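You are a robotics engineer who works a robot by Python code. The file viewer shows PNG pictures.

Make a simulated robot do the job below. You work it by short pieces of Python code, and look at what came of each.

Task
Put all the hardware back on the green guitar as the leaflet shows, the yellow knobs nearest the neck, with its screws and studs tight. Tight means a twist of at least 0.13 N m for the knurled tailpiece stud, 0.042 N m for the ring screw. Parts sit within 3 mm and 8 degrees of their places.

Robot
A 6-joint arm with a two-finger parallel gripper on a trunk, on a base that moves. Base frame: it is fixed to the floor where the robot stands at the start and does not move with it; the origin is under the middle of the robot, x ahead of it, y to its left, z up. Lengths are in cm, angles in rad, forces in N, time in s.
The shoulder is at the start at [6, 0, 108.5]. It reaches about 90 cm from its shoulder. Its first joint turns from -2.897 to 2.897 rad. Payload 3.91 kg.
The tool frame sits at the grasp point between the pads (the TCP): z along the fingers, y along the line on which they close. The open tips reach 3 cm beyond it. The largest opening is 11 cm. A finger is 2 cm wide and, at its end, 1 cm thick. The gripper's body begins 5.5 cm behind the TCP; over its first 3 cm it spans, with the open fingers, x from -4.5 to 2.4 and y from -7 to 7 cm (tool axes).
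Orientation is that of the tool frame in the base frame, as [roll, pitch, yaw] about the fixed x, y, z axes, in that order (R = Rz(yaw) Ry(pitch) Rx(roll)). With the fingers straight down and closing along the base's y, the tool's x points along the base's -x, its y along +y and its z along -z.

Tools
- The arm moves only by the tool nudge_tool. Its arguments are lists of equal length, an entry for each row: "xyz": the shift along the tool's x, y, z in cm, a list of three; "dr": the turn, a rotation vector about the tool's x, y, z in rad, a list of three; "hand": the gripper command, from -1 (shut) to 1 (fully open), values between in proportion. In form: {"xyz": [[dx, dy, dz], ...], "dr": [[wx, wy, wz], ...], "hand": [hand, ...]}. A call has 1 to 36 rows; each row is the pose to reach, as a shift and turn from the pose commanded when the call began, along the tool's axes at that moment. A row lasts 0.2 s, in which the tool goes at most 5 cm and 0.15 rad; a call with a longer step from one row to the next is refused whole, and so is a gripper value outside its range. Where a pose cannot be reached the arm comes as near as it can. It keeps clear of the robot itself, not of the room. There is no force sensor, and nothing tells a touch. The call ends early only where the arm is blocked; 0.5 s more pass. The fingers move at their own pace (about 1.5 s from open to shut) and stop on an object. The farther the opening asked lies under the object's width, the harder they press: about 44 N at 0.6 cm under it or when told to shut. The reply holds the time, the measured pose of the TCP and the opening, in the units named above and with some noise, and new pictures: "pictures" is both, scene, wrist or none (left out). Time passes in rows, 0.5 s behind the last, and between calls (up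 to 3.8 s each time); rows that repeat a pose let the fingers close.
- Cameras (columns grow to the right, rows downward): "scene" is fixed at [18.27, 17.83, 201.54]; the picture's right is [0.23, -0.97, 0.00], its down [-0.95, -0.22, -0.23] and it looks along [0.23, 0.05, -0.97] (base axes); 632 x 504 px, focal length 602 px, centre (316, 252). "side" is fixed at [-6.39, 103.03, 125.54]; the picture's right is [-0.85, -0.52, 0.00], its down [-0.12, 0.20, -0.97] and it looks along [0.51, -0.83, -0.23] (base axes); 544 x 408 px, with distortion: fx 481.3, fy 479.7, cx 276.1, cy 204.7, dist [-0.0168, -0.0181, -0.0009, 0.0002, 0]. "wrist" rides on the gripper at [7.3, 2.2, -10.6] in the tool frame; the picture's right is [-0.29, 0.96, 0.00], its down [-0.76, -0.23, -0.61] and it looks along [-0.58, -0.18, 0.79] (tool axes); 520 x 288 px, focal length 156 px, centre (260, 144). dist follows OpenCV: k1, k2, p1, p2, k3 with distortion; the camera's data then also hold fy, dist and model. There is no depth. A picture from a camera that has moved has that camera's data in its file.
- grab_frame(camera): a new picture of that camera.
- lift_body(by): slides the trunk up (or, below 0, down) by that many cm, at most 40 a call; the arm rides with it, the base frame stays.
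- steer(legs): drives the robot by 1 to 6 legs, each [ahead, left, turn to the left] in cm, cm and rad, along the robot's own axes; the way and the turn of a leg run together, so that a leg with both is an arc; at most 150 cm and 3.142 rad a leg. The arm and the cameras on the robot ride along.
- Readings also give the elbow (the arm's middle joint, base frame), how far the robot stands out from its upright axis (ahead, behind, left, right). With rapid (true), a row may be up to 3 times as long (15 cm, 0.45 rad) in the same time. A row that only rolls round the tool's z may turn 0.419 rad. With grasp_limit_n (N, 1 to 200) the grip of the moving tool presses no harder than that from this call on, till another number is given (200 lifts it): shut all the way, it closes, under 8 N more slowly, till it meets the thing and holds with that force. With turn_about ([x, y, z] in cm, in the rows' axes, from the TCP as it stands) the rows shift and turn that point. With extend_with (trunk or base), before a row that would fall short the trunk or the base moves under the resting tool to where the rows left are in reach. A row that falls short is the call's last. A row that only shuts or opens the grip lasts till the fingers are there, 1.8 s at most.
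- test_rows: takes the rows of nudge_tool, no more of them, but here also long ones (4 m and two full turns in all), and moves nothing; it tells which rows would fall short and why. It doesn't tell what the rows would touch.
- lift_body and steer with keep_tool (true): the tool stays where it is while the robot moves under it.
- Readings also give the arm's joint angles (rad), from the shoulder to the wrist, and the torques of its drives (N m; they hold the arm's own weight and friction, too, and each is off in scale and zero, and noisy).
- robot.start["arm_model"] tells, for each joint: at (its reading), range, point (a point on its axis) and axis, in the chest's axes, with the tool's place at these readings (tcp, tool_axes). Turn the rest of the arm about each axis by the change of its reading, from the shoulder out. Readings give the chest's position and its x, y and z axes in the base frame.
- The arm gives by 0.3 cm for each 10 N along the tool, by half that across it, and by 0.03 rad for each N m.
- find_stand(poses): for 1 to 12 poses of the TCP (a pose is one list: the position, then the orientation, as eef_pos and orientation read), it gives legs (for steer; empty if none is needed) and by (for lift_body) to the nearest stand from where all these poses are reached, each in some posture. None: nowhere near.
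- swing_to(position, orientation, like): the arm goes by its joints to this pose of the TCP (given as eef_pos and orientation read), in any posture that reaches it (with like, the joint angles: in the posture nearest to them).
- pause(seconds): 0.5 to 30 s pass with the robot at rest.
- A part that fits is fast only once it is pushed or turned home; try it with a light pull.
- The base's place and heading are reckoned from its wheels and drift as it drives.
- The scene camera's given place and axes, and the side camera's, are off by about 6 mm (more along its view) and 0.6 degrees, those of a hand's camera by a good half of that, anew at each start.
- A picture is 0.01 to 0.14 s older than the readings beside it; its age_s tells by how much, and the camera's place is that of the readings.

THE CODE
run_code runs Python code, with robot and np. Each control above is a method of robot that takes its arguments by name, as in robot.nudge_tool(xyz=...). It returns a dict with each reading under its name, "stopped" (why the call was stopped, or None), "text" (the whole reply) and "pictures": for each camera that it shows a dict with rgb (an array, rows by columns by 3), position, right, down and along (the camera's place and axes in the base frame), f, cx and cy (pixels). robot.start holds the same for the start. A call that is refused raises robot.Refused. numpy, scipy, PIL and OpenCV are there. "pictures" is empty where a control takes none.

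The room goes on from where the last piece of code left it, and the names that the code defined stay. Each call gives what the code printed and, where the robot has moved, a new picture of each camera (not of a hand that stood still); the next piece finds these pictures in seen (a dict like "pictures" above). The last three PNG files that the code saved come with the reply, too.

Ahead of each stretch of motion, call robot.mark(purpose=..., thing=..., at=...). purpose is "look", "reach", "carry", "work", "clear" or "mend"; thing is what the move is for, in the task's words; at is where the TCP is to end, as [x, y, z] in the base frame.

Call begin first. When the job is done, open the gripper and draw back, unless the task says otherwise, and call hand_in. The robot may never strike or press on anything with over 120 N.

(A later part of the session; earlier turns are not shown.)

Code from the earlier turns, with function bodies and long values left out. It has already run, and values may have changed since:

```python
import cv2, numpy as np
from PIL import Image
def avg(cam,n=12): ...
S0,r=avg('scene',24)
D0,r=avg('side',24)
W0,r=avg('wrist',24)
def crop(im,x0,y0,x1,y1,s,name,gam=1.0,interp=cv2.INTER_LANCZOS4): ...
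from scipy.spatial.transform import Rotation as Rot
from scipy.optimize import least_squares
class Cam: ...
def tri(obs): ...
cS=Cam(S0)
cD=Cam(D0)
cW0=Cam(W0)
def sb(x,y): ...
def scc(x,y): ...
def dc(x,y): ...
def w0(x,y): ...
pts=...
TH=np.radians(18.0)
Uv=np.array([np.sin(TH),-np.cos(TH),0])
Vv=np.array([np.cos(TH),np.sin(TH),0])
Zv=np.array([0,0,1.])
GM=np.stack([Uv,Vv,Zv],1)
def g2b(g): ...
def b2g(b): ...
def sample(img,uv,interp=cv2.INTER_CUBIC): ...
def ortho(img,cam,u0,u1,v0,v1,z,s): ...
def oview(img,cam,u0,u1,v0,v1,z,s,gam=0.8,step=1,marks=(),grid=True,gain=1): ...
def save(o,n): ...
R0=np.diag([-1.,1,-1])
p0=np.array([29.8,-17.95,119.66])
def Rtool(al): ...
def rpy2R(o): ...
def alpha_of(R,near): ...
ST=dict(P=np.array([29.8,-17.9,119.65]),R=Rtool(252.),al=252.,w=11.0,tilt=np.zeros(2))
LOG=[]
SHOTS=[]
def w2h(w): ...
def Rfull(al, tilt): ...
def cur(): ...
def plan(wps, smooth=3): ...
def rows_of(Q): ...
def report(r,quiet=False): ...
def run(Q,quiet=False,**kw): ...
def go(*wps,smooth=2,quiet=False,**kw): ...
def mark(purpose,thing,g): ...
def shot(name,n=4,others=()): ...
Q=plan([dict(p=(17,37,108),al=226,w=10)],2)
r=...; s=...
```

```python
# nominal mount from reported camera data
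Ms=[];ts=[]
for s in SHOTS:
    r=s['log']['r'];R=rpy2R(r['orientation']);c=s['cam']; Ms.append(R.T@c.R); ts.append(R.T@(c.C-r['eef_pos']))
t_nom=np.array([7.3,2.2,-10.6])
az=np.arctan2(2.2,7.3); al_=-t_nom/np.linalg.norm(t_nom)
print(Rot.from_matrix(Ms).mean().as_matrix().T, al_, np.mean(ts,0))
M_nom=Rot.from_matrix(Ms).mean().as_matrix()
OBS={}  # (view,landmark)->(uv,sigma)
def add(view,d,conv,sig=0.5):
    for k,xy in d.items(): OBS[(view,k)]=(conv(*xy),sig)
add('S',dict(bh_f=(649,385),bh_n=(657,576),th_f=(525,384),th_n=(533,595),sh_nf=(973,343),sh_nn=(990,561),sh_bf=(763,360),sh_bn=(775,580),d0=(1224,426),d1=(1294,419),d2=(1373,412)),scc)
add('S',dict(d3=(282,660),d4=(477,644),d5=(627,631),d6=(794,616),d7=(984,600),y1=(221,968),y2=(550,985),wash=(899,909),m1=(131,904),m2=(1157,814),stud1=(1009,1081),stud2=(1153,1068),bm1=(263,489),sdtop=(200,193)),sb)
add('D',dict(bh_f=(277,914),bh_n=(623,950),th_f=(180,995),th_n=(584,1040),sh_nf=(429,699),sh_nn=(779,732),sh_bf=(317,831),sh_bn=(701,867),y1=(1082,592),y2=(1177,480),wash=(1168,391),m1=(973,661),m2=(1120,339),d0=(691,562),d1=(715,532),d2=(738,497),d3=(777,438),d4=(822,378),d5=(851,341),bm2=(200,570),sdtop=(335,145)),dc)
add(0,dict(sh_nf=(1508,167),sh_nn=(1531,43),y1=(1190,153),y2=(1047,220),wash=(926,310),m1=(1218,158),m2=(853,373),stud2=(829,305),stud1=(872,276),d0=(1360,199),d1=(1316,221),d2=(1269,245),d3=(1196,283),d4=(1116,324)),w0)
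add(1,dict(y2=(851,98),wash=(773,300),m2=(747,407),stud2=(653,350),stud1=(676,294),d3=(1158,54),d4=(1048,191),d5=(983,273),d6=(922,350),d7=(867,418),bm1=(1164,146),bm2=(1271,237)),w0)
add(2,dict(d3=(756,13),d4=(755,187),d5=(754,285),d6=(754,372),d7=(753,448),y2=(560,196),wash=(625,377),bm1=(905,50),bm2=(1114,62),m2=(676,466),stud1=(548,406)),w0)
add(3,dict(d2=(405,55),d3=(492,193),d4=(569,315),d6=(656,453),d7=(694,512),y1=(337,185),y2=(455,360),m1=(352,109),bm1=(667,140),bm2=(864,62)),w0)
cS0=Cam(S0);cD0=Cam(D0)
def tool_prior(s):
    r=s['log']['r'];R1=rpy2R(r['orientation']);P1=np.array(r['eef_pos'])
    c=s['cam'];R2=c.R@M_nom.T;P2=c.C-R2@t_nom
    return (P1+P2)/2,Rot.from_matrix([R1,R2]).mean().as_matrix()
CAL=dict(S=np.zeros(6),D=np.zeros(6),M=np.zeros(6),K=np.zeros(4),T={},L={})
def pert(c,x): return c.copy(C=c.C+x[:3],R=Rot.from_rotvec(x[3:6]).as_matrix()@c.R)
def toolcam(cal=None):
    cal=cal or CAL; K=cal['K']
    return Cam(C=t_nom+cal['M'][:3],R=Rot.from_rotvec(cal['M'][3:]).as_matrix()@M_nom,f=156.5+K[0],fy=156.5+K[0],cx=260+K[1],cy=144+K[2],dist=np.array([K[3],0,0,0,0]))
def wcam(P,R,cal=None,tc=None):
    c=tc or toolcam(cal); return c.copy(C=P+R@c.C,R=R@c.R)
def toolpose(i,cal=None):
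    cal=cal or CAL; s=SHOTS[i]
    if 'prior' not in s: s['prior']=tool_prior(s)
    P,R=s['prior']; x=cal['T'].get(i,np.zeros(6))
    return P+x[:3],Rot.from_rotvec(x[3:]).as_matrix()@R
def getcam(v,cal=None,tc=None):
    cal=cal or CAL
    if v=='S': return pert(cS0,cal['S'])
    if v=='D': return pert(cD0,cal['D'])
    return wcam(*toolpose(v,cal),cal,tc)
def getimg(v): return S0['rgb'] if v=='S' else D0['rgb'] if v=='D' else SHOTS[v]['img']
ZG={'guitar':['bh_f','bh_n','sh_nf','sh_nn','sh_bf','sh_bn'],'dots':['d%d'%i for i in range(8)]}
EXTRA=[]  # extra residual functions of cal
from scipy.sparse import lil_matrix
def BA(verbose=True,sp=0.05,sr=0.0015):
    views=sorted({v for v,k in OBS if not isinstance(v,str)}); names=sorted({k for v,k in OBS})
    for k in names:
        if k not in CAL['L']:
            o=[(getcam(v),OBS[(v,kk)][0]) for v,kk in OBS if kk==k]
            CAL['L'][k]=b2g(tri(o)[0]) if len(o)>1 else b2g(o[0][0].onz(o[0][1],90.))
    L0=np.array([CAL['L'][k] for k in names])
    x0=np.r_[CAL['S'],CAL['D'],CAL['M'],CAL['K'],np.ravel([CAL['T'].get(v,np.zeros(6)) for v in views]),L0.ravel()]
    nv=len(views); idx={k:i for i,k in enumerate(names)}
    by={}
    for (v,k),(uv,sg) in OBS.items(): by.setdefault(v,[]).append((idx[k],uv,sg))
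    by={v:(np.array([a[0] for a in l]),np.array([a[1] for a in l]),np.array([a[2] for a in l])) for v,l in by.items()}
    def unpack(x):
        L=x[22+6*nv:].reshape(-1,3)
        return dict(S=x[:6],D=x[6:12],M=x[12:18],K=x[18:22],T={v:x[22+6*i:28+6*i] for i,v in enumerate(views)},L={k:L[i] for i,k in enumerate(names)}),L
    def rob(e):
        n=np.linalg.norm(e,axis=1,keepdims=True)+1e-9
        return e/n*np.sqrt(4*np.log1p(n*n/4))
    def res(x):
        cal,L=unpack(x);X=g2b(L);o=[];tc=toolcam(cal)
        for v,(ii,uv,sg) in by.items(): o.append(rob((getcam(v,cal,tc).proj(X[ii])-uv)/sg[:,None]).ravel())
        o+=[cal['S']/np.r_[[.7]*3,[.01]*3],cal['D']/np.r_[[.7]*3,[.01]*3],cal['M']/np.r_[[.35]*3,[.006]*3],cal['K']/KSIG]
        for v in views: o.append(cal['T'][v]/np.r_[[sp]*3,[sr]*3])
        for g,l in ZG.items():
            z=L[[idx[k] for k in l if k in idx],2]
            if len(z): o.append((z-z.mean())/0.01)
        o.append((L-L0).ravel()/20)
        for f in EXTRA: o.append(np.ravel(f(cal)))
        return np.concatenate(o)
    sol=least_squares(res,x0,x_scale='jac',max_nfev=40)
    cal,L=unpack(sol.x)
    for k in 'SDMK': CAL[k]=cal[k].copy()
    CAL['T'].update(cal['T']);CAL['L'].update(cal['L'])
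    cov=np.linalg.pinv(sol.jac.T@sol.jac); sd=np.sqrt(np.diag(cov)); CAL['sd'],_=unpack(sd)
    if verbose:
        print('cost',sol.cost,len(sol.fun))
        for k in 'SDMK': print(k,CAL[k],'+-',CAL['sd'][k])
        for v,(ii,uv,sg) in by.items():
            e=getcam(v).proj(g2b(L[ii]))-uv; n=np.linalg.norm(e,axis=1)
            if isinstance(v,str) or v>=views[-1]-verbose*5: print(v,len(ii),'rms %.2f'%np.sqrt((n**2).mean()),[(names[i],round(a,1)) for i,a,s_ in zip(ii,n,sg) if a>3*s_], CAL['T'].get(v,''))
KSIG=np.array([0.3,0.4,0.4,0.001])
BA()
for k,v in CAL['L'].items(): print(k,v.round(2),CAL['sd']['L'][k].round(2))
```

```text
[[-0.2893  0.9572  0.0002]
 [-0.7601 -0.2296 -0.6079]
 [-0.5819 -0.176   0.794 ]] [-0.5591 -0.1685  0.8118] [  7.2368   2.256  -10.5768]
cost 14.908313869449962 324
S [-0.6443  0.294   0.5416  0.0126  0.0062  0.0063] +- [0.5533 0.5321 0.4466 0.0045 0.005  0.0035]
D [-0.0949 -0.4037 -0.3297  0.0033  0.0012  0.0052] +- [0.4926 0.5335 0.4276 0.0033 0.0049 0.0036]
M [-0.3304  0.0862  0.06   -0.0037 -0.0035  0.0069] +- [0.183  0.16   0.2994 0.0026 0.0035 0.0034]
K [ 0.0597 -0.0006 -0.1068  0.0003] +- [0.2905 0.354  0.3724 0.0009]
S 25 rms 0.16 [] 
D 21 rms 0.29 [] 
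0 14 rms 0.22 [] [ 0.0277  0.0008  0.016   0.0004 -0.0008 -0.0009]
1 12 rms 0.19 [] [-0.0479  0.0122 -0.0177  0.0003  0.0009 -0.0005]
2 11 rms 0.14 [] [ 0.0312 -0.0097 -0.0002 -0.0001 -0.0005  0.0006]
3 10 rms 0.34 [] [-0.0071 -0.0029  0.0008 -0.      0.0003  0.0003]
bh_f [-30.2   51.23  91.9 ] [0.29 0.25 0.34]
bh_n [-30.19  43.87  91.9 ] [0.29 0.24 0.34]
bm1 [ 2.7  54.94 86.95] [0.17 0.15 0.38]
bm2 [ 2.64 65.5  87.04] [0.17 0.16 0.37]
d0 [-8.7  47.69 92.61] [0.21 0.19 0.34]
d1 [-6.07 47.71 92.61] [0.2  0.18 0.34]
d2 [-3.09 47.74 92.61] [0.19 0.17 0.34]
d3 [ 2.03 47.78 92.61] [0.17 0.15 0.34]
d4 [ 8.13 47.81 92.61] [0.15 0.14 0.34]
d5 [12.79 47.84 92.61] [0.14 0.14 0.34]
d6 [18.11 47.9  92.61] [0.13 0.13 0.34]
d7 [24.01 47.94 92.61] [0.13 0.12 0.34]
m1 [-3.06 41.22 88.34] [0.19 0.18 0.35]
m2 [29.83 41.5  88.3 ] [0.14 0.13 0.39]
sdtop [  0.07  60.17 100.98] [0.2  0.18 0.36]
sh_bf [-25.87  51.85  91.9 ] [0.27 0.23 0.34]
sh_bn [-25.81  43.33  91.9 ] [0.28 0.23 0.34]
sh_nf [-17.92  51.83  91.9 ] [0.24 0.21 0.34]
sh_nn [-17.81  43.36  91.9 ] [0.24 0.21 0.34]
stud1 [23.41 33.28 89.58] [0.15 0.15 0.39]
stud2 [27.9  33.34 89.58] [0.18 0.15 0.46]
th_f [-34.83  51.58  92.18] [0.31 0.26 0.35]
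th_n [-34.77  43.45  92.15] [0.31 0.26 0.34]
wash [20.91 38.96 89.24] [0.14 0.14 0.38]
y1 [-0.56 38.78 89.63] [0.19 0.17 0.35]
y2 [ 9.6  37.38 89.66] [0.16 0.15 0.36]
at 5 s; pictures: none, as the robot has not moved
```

```python
def gray(im): return im@np.array([.3,.5,.2],np.float32)
def blob(img,cam,g,r,pol,chan=None,iters=6):
    # centroid of a dot of radius r on the plane z; returns G position, contrast
    g=np.array(g,float); X=g2b(g)
    px=np.linalg.norm(X-cam.C)/cam.f*((X-cam.C)@cam.R[:,2]/np.linalg.norm(X-cam.C))
    rr=np.hypot(r,1.3*px); h=2.2*rr; s=16/h
    im=gray(img) if chan is None else img@np.array(chan,np.float32)
    for it in range(iters):
        o,U,V=ortho(im,cam,g[0]-h,g[0]+h,g[1]-h,g[1]+h,g[2],s)
        d=np.hypot(U-g[0],V-g[1]); o=o*pol
        bg=np.median(o[(d>1.35*rr)&(d<1.9*rr)]); pk=o[d<0.7*rr].mean()-bg
        w=np.clip(o-bg-0.15*abs(pk),0,None)*np.clip((1.45*rr-d)/(0.4*rr),0,1)
        if w.sum()<=0: return None,0
        g[0]=(w*U).sum()/w.sum(); g[1]=(w*V).sum()/w.sum()
    return g,pk
DOT={**{'d%d'%i:(0.33,1) for i in range(8)},**{k:(0.17,-1) for k in ['sh_nf','sh_nn','sh_bf','sh_bn']},'bh_f':(0.38,-1),'bh_n':(0.38,-1)}
def refine(v,keys=None,maxd=1.5):
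    for (vv,k) in list(OBS):
        if vv==v and k in DOT and (keys is None or k in keys):
            c=getcam(v); g0=b2g(c.onz(OBS[(v,k)][0],CAL['L'][k][2]))
            g,pk=blob(getimg(v),c,g0,*DOT[k])
            if g is None: continue
            uv=c.proj(g2b(g)); d=uv-OBS[(v,k)][0]
            if np.linalg.norm(d)<maxd: OBS[(v,k)]=(uv,0.2 if v!='D' else 0.35)
            else: print('skip',v,k,d,pk)
for v in ['S',0,1,2,3]: refine(v)
BA()
a=oview(getimg(3),getcam(3),-4,26,53,67,88.9,50)
b=oview(getimg(2),getcam(2),-4,26,53,67,88.9,50)
save(np.vstack([a,b]),'a.png')
a=oview(getimg(1),getcam(1),-4,26,53,67,88.9,50)
b=oview(getimg('S'),getcam('S'),-4,26,53,67,88.9,50)
save(np.vstack([a,b]),'b.png')
```

```text
cost 18.35198115803739 324
S [-0.5915  0.1966  0.6724  0.0138  0.007   0.0063] +- [0.5398 0.5002 0.4387 0.0042 0.0048 0.0033]
D [-0.0717 -0.3418 -0.3118  0.0039  0.0012  0.0046] +- [0.4823 0.5235 0.4083 0.0029 0.0047 0.0034]
M [-0.2908  0.0431  0.0986 -0.005  -0.0028  0.0072] +- [0.168  0.1455 0.2977 0.0021 0.0027 0.0034]
K [ 0.1195  0.0605 -0.1261  0.0002] +- [0.2845 0.3255 0.3584 0.0009]
S 25 rms 0.15 [] 
D 21 rms 0.32 [] 
0 14 rms 0.22 [] [ 0.0299 -0.0019  0.0127  0.0005 -0.0007 -0.0012]
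1 12 rms 0.13 [] [-0.0517  0.017  -0.0257  0.0004  0.0009 -0.0003]
2 11 rms 0.17 [] [ 0.034  -0.0126  0.0028 -0.0002 -0.0005  0.0006]
3 10 rms 0.37 [] [-0.0089 -0.0018  0.0084 -0.0001  0.0004  0.0004]
at 5 s; pictures: a.png, b.png
```

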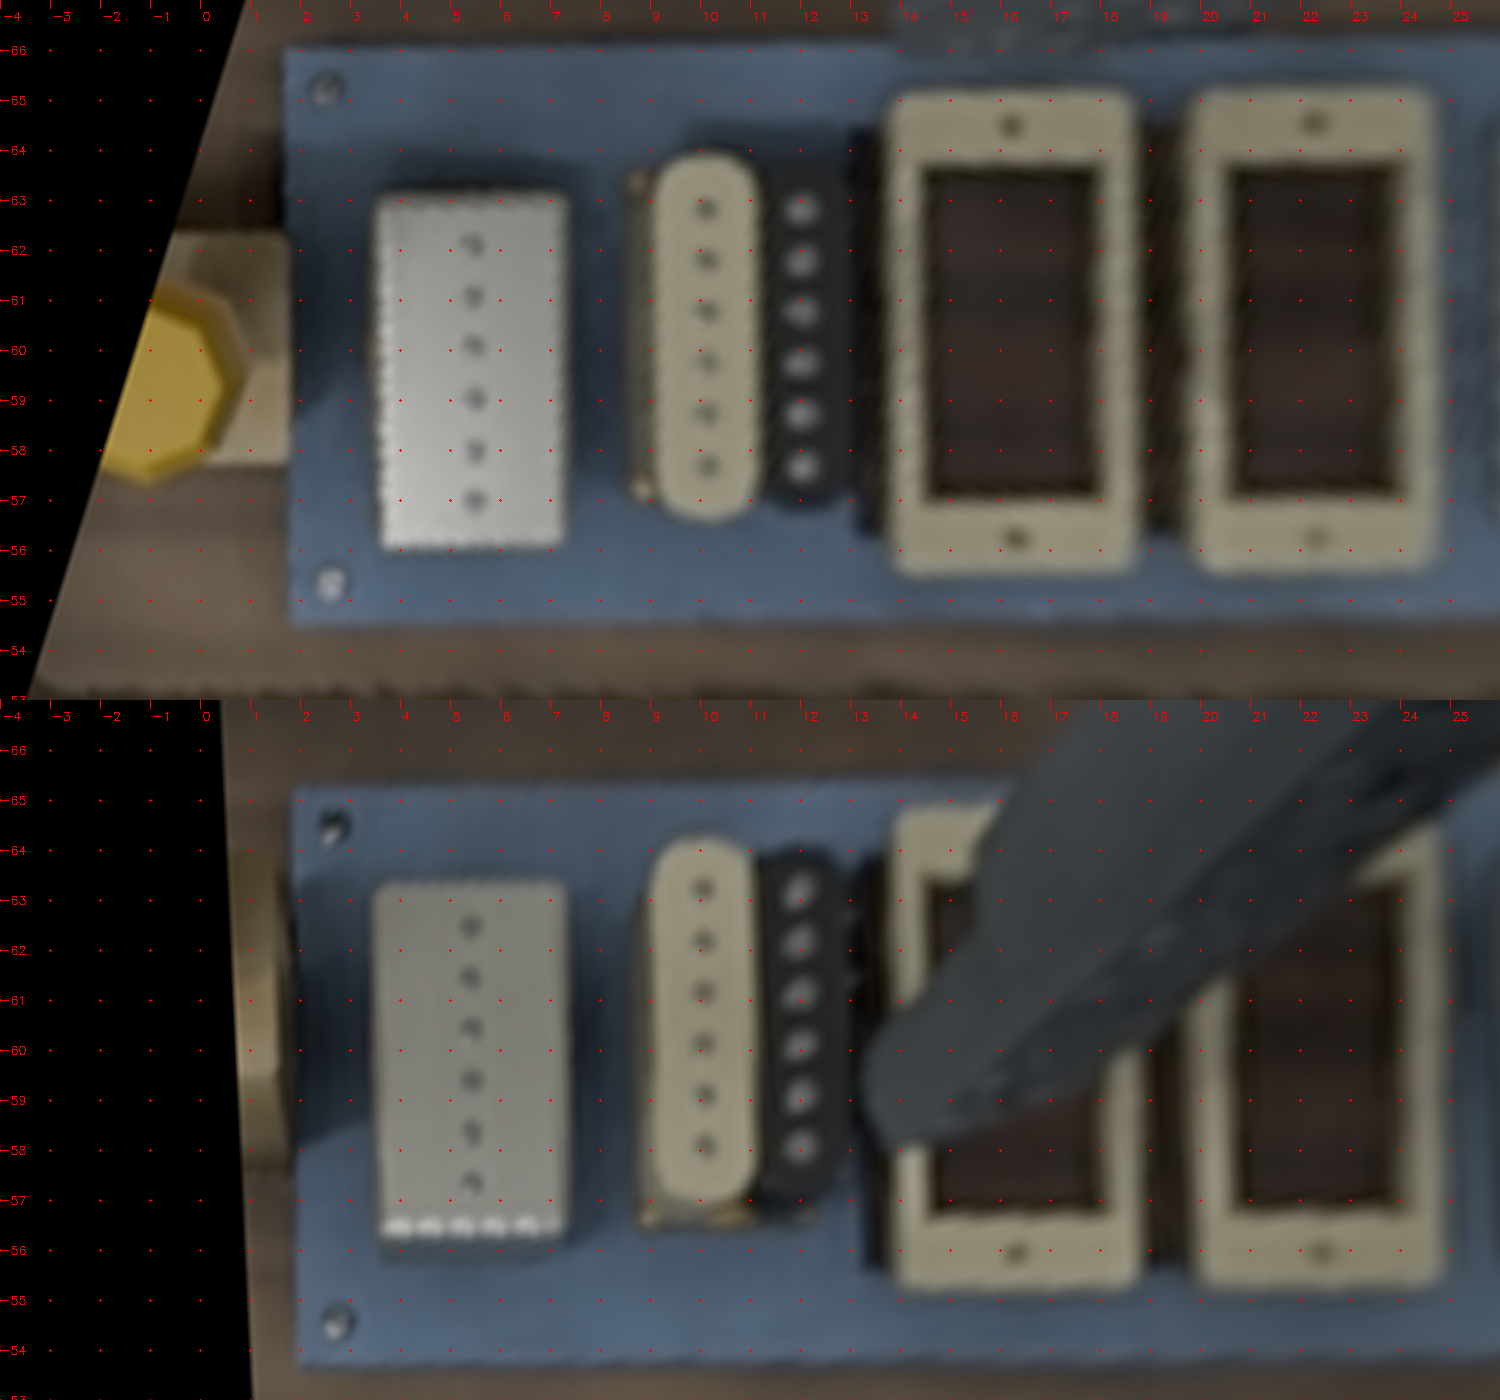

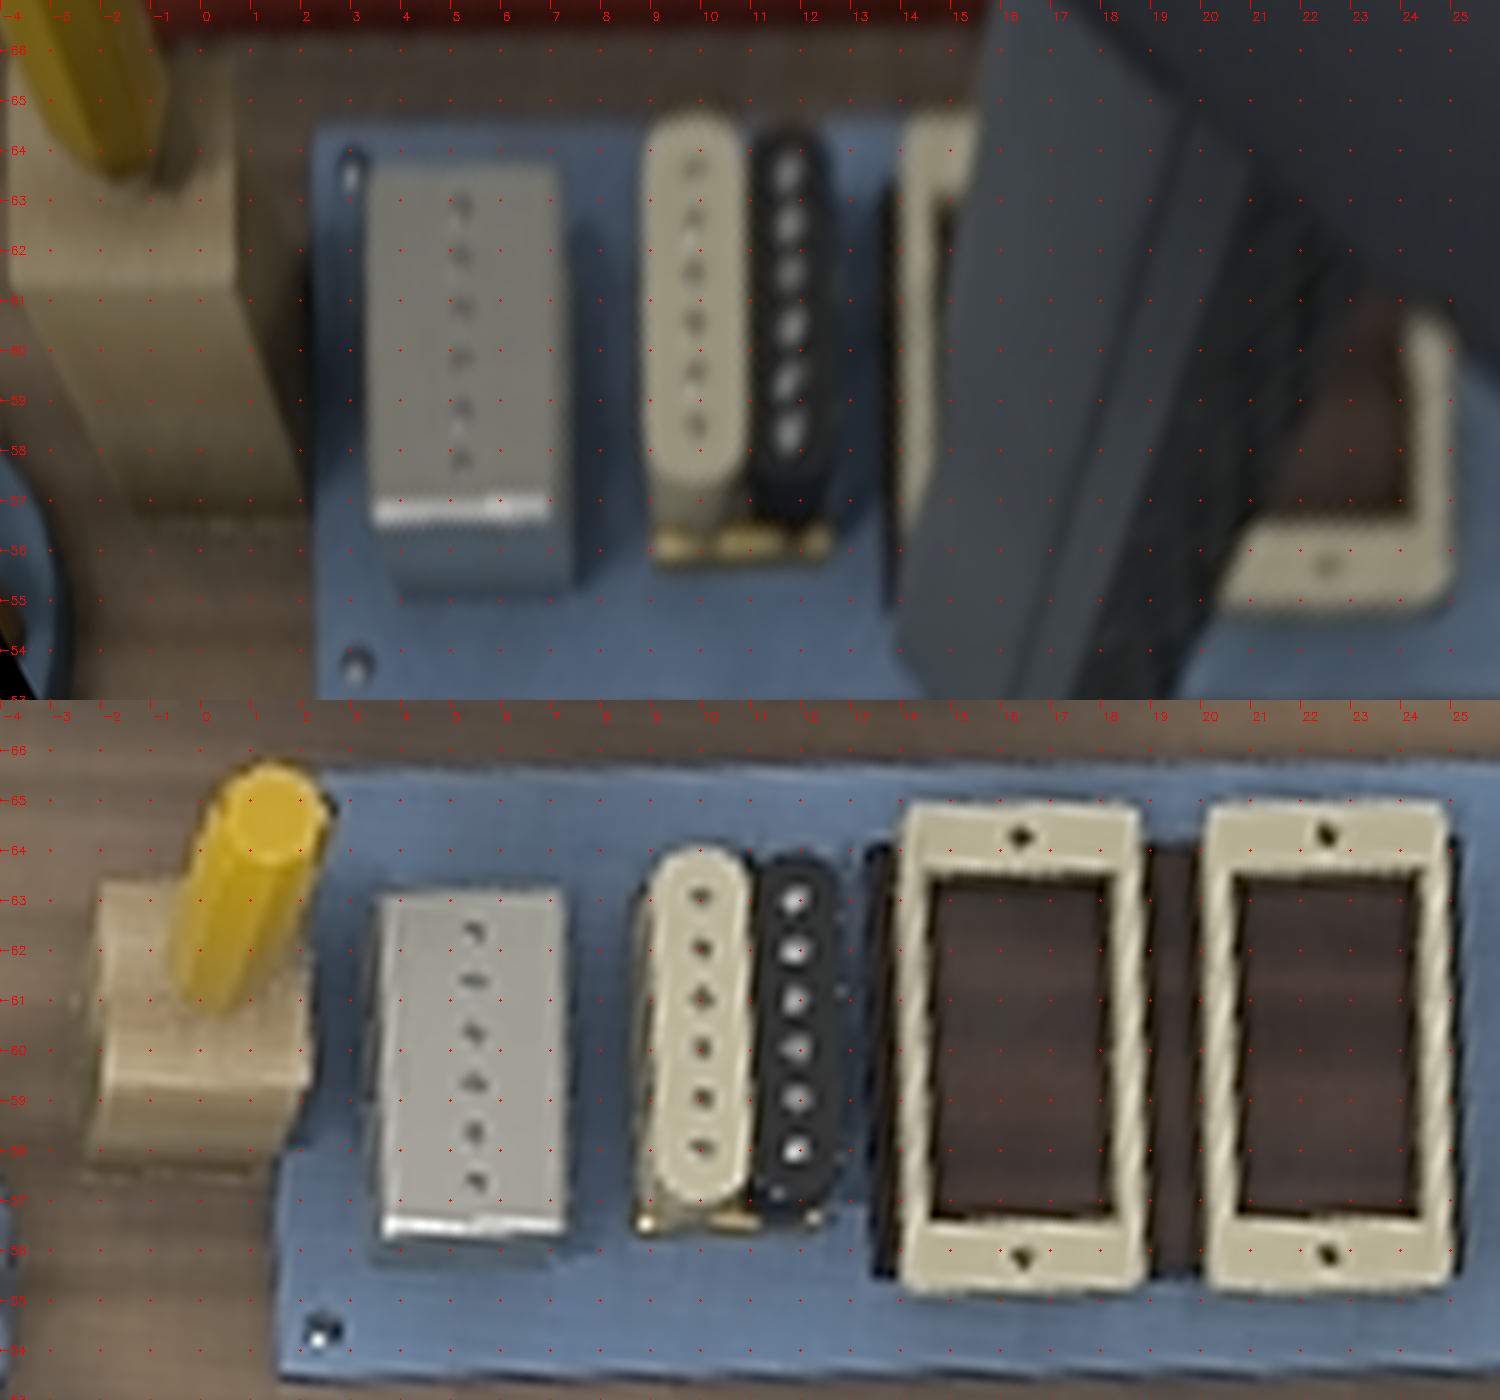

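```python
def seed(k,g,views,r=None,pol=None,sig=0.2,maxd=2.0,minpk=6):
    if r is not None: DOT[k]=(r,pol)
    for v in views:
        c=getcam(v); gg,pk=blob(getimg(v),c,g,*DOT[k])
        if gg is None: continue
        uv=c.proj(g2b(gg)); d=np.linalg.norm(uv-c.proj(g2b(g)))
        if d<maxd and pk>minpk: OBS[(v,k)]=(uv,sig)
        else: print('skip',k,v,round(d,1),round(pk))
    if k not in CAL['L']: CAL['L'][k]=np.array(g,float)
for i in range(6):
    seed('cp%d'%i,(5.5-0.012*i,57.0+1.02*i,89.6),['S',2,3,1],0.2,-1,0.35)
    seed('zb%d'%i,(11.85,57.7+1.02*i,89.6),['S',2,3,1],0.25,1,0.25)
    seed('zc%d'%i,(10.0,57.7+1.02*i,89.6),['S',2,3,1],0.22,-1,0.25)
seed('r1n',(16.33,56.05,88.25),['S',2,3],0.17,-1);seed('r1f',(16.28,64.5,88.25),['S',3],0.17,-1)
seed('r2n',(22.4,56.1,88.25),['S',2,3,1],0.17,-1);seed('r2f',(22.35,64.55,88.25),['S',3],0.17,-1)
ZG['cp']=['cp%d'%i for i in range(6)];ZG['zp']=['z%s%d'%(a,i) for i in range(6) for a in 'bc'];ZG['ring']=['r1n','r1f','r2n','r2f']
BA()
for k in ['cp0','cp5','zb0','zb5','zc0','zc5','r1n','r1f','r2n','r2f','bm1','sdtop','sh_nf','sh_nn','sh_bf','sh_bn']: print(k,CAL['L'][k].round(2))
def draw(v,polys,x0,y0,x1,y1,s,gam=0.7,img=None,cam=None,frame='g',gain=1):
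    im=getimg(v) if img is None else img; c=cam or getcam(v)
    o=cv2.resize(im[y0:y1,x0:x1].astype(np.float32),None,fx=s,fy=s,interpolation=cv2.INTER_CUBIC)
    o=np.ascontiguousarray((255*(np.clip(o*gain,0,255)/255)**gam).astype(np.uint8))
    cols=[(255,0,255),(0,255,255),(255,60,0),(0,255,0),(255,255,0),(80,80,255)]
    for j,p in enumerate(polys):
        p=np.array(p,float); uv=(c.proj(g2b(p) if frame=='g' else p)-[x0,y0])*s-0.5
        if p.ndim==1: cv2.circle(o,tuple((uv*16).astype(int).tolist()),32,cols[j%6],-1,cv2.LINE_AA,4)
        else: cv2.polylines(o,[(uv*16).astype(np.int32)],False,cols[j%6],1,cv2.LINE_AA,4)
    return o
def rect(u,v,a,b,z,th=0):
    c,s=np.cos(th),np.sin(th); return [(u+c*i*a/2-s*j*b/2,v+s*i*a/2+c*j*b/2,z) for i,j in[(-1,-1),(1,-1),(1,1),(-1,1),(-1,-1)]]
def circ(u,v,r,z,n=48): t=np.linspace(0,2*np.pi,n+1); return np.stack([u+r*np.cos(t),v+r*np.sin(t),np.full_like(t,z)],1)
L=CAL['L'];cn=(L['sh_nf']+L['sh_nn'])/2;cb=(L['sh_bf']+L['sh_bn'])/2;zg=cn[2]
pol=[rect(c[0],c[1],3.9,7.05,zg-d,0.009) for c in(cn,cb) for d in (0,1.3,1.7)]
save(draw('D',pol,222,255,296,298,20),'a.png'); save(draw('D',[],222,255,296,298,20),'b.png')
save(np.hstack([draw(0,pol[:3],480,5,520,65,16),draw(0,[],480,5,520,65,16)]),'c.png')
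```

```text
cost 28.81215333246913 578
S [-0.9264  0.2386  0.5653  0.0133  0.0037  0.0061] +- [0.3934 0.4008 0.424  0.0032 0.0031 0.0032]
D [-0.033  -0.3957 -0.2842  0.0039  0.0014  0.0047] +- [0.4758 0.516  0.4067 0.0029 0.0047 0.0034]
M [-0.3399  0.0631  0.08   -0.0048 -0.002   0.0076] +- [0.1601 0.1409 0.2961 0.002  0.0025 0.0033]
K [ 0.1406  0.0657 -0.1501  0.0001] +- [0.2776 0.3008 0.3357 0.0008]
S 47 rms 0.14 [] 
D 21 rms 0.32 [] 
0 14 rms 0.23 [] [ 0.0313 -0.0019  0.0166  0.0005 -0.0008 -0.0011]
1 31 rms 0.17 [] [-0.0514  0.0166 -0.0271  0.0003  0.0011  0.    ]
2 31 rms 0.14 [] [ 0.0324 -0.0116 -0.0011 -0.0001 -0.0005  0.0006]
3 32 rms 0.24 [] [-0.0074 -0.0024  0.0101 -0.0001  0.0003 -0.0001]
cp0 [ 5.43 57.13 89.74]
cp5 [ 5.41 62.11 89.74]
zb0 [11.79 57.77 89.71]
zb5 [11.76 62.76 89.71]
zc0 [ 9.96 57.82 89.71]
zc5 [ 9.91 62.81 89.71]
r1n [16.65 56.09 88.31]
r1f [16.61 64.53 88.31]
r2n [22.82 56.11 88.31]
r2f [22.78 64.59 88.31]
bm1 [ 2.68 54.94 86.91]
sdtop [  0.06  60.19 100.97]
sh_nf [-17.9   51.86  91.91]
sh_nn [-17.84  43.39  91.9 ]
sh_bf [-25.87  51.83  91.9 ]
sh_bn [-25.84  43.37  91.9 ]
at 5 s; pictures: a.png, b.png, c.png
```

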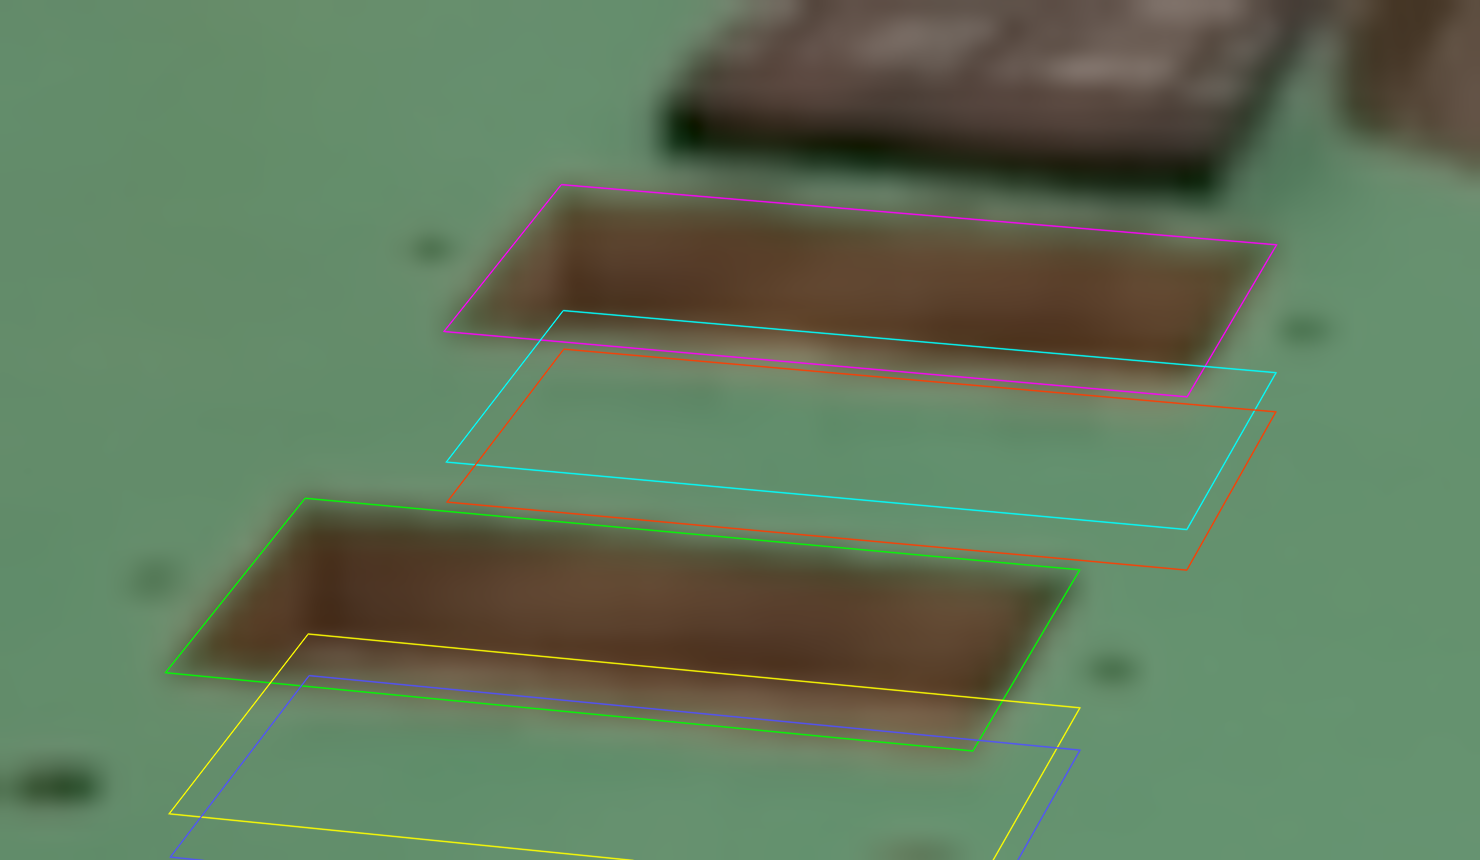

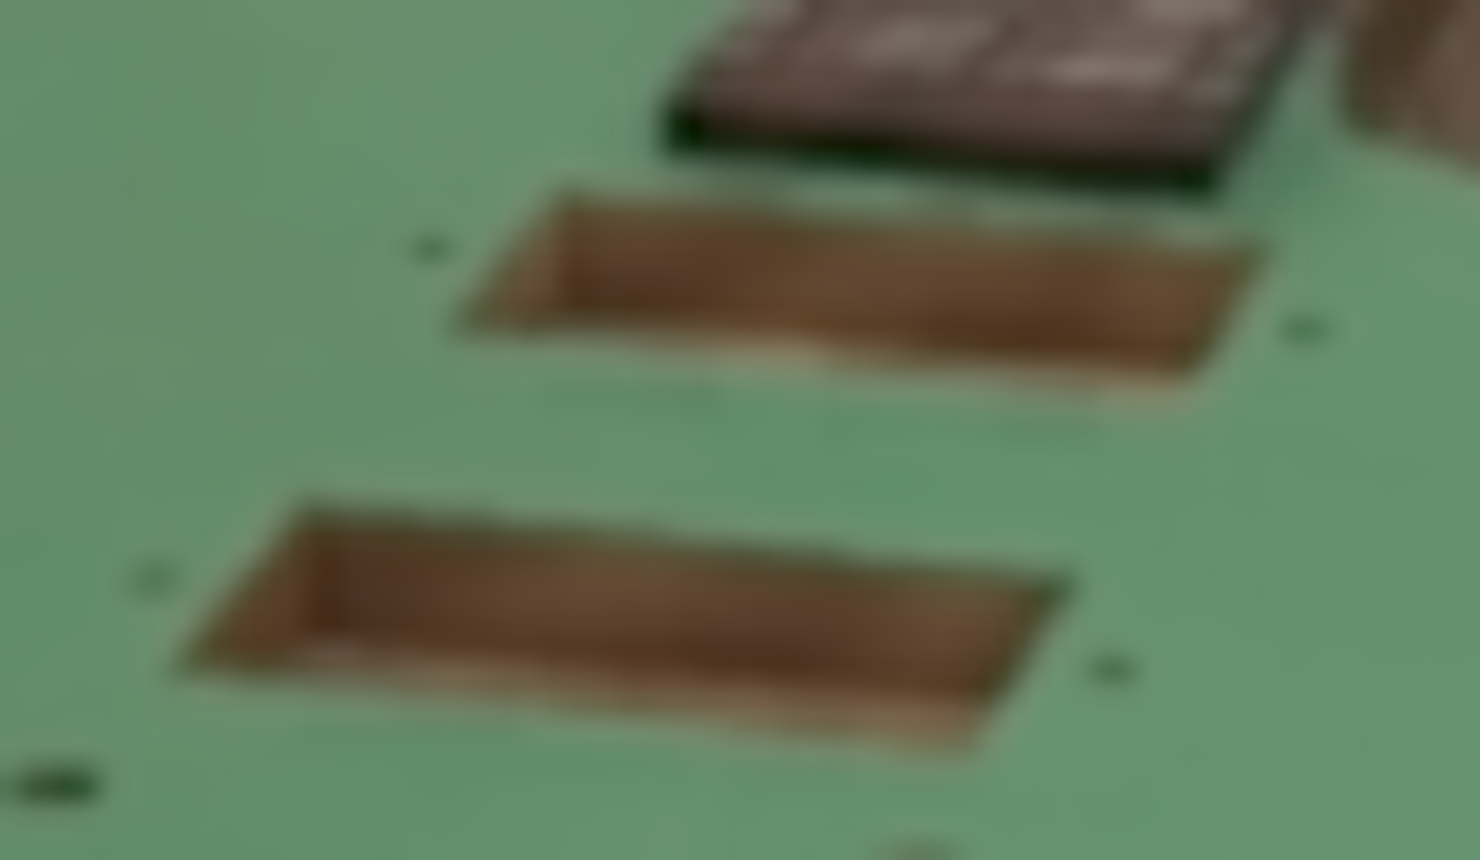

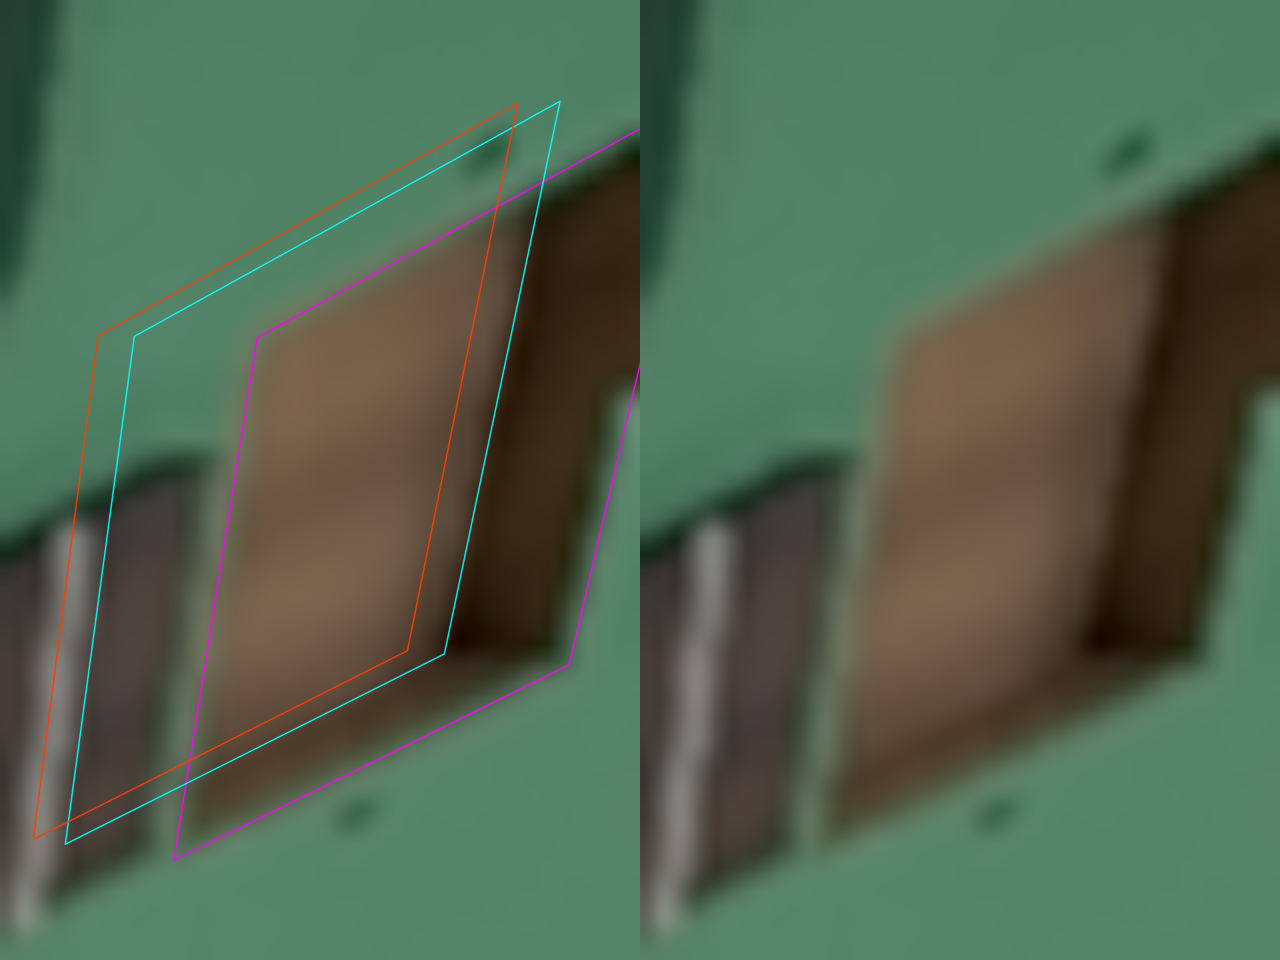

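```python
def fingers(w,th=1.0):
    o=[]
    for sy in(1,-1):
        y=sy*w/2;yo=sy*(w/2+th)
        o.append([(1,y,-3),(1,y,3),(-1,y,3),(-1,y,-3)]); o.append([(1,yo,0.5),(1,yo,3),(1,y,3)])
    return [np.array(a,float) for a in o]
def drawT(i,polys,x0,y0,x1,y1,s,gam=0.6,gain=1): return draw(i,polys,x0,y0,x1,y1,s,gam,cam=toolcam(),frame='t',gain=gain)
rowsI=[]
for i in (1,2):
    w=SHOTS[i]['log']['r']['grip_width']
    rowsI.append(np.hstack([drawT(i,fingers(w),175,115,225,165,14,gain=1.5),drawT(i,fingers(w),295,82,345,132,14,gain=1.5)]))
save(np.vstack(rowsI),'a.png')
rowsI=[]
for i in (0,1,2,3):
    w=SHOTS[i]['log']['r']['grip_width'];P,R=toolpose(i);c=getcam('D');uv=c.proj(P+R@[0,0,1]).astype(int)
    rowsI.append(draw('D',[P+f@R.T for f in fingers(w)],uv[0]-32,uv[1]-20,uv[0]+32,uv[1]+20,12,img=SHOTS[i]['side'],frame='b'))
save(np.vstack([np.hstack(rowsI[:2]),np.hstack(rowsI[2:])]),'b.png')
```

```text
at 5 s; pictures: a.png, b.png
```

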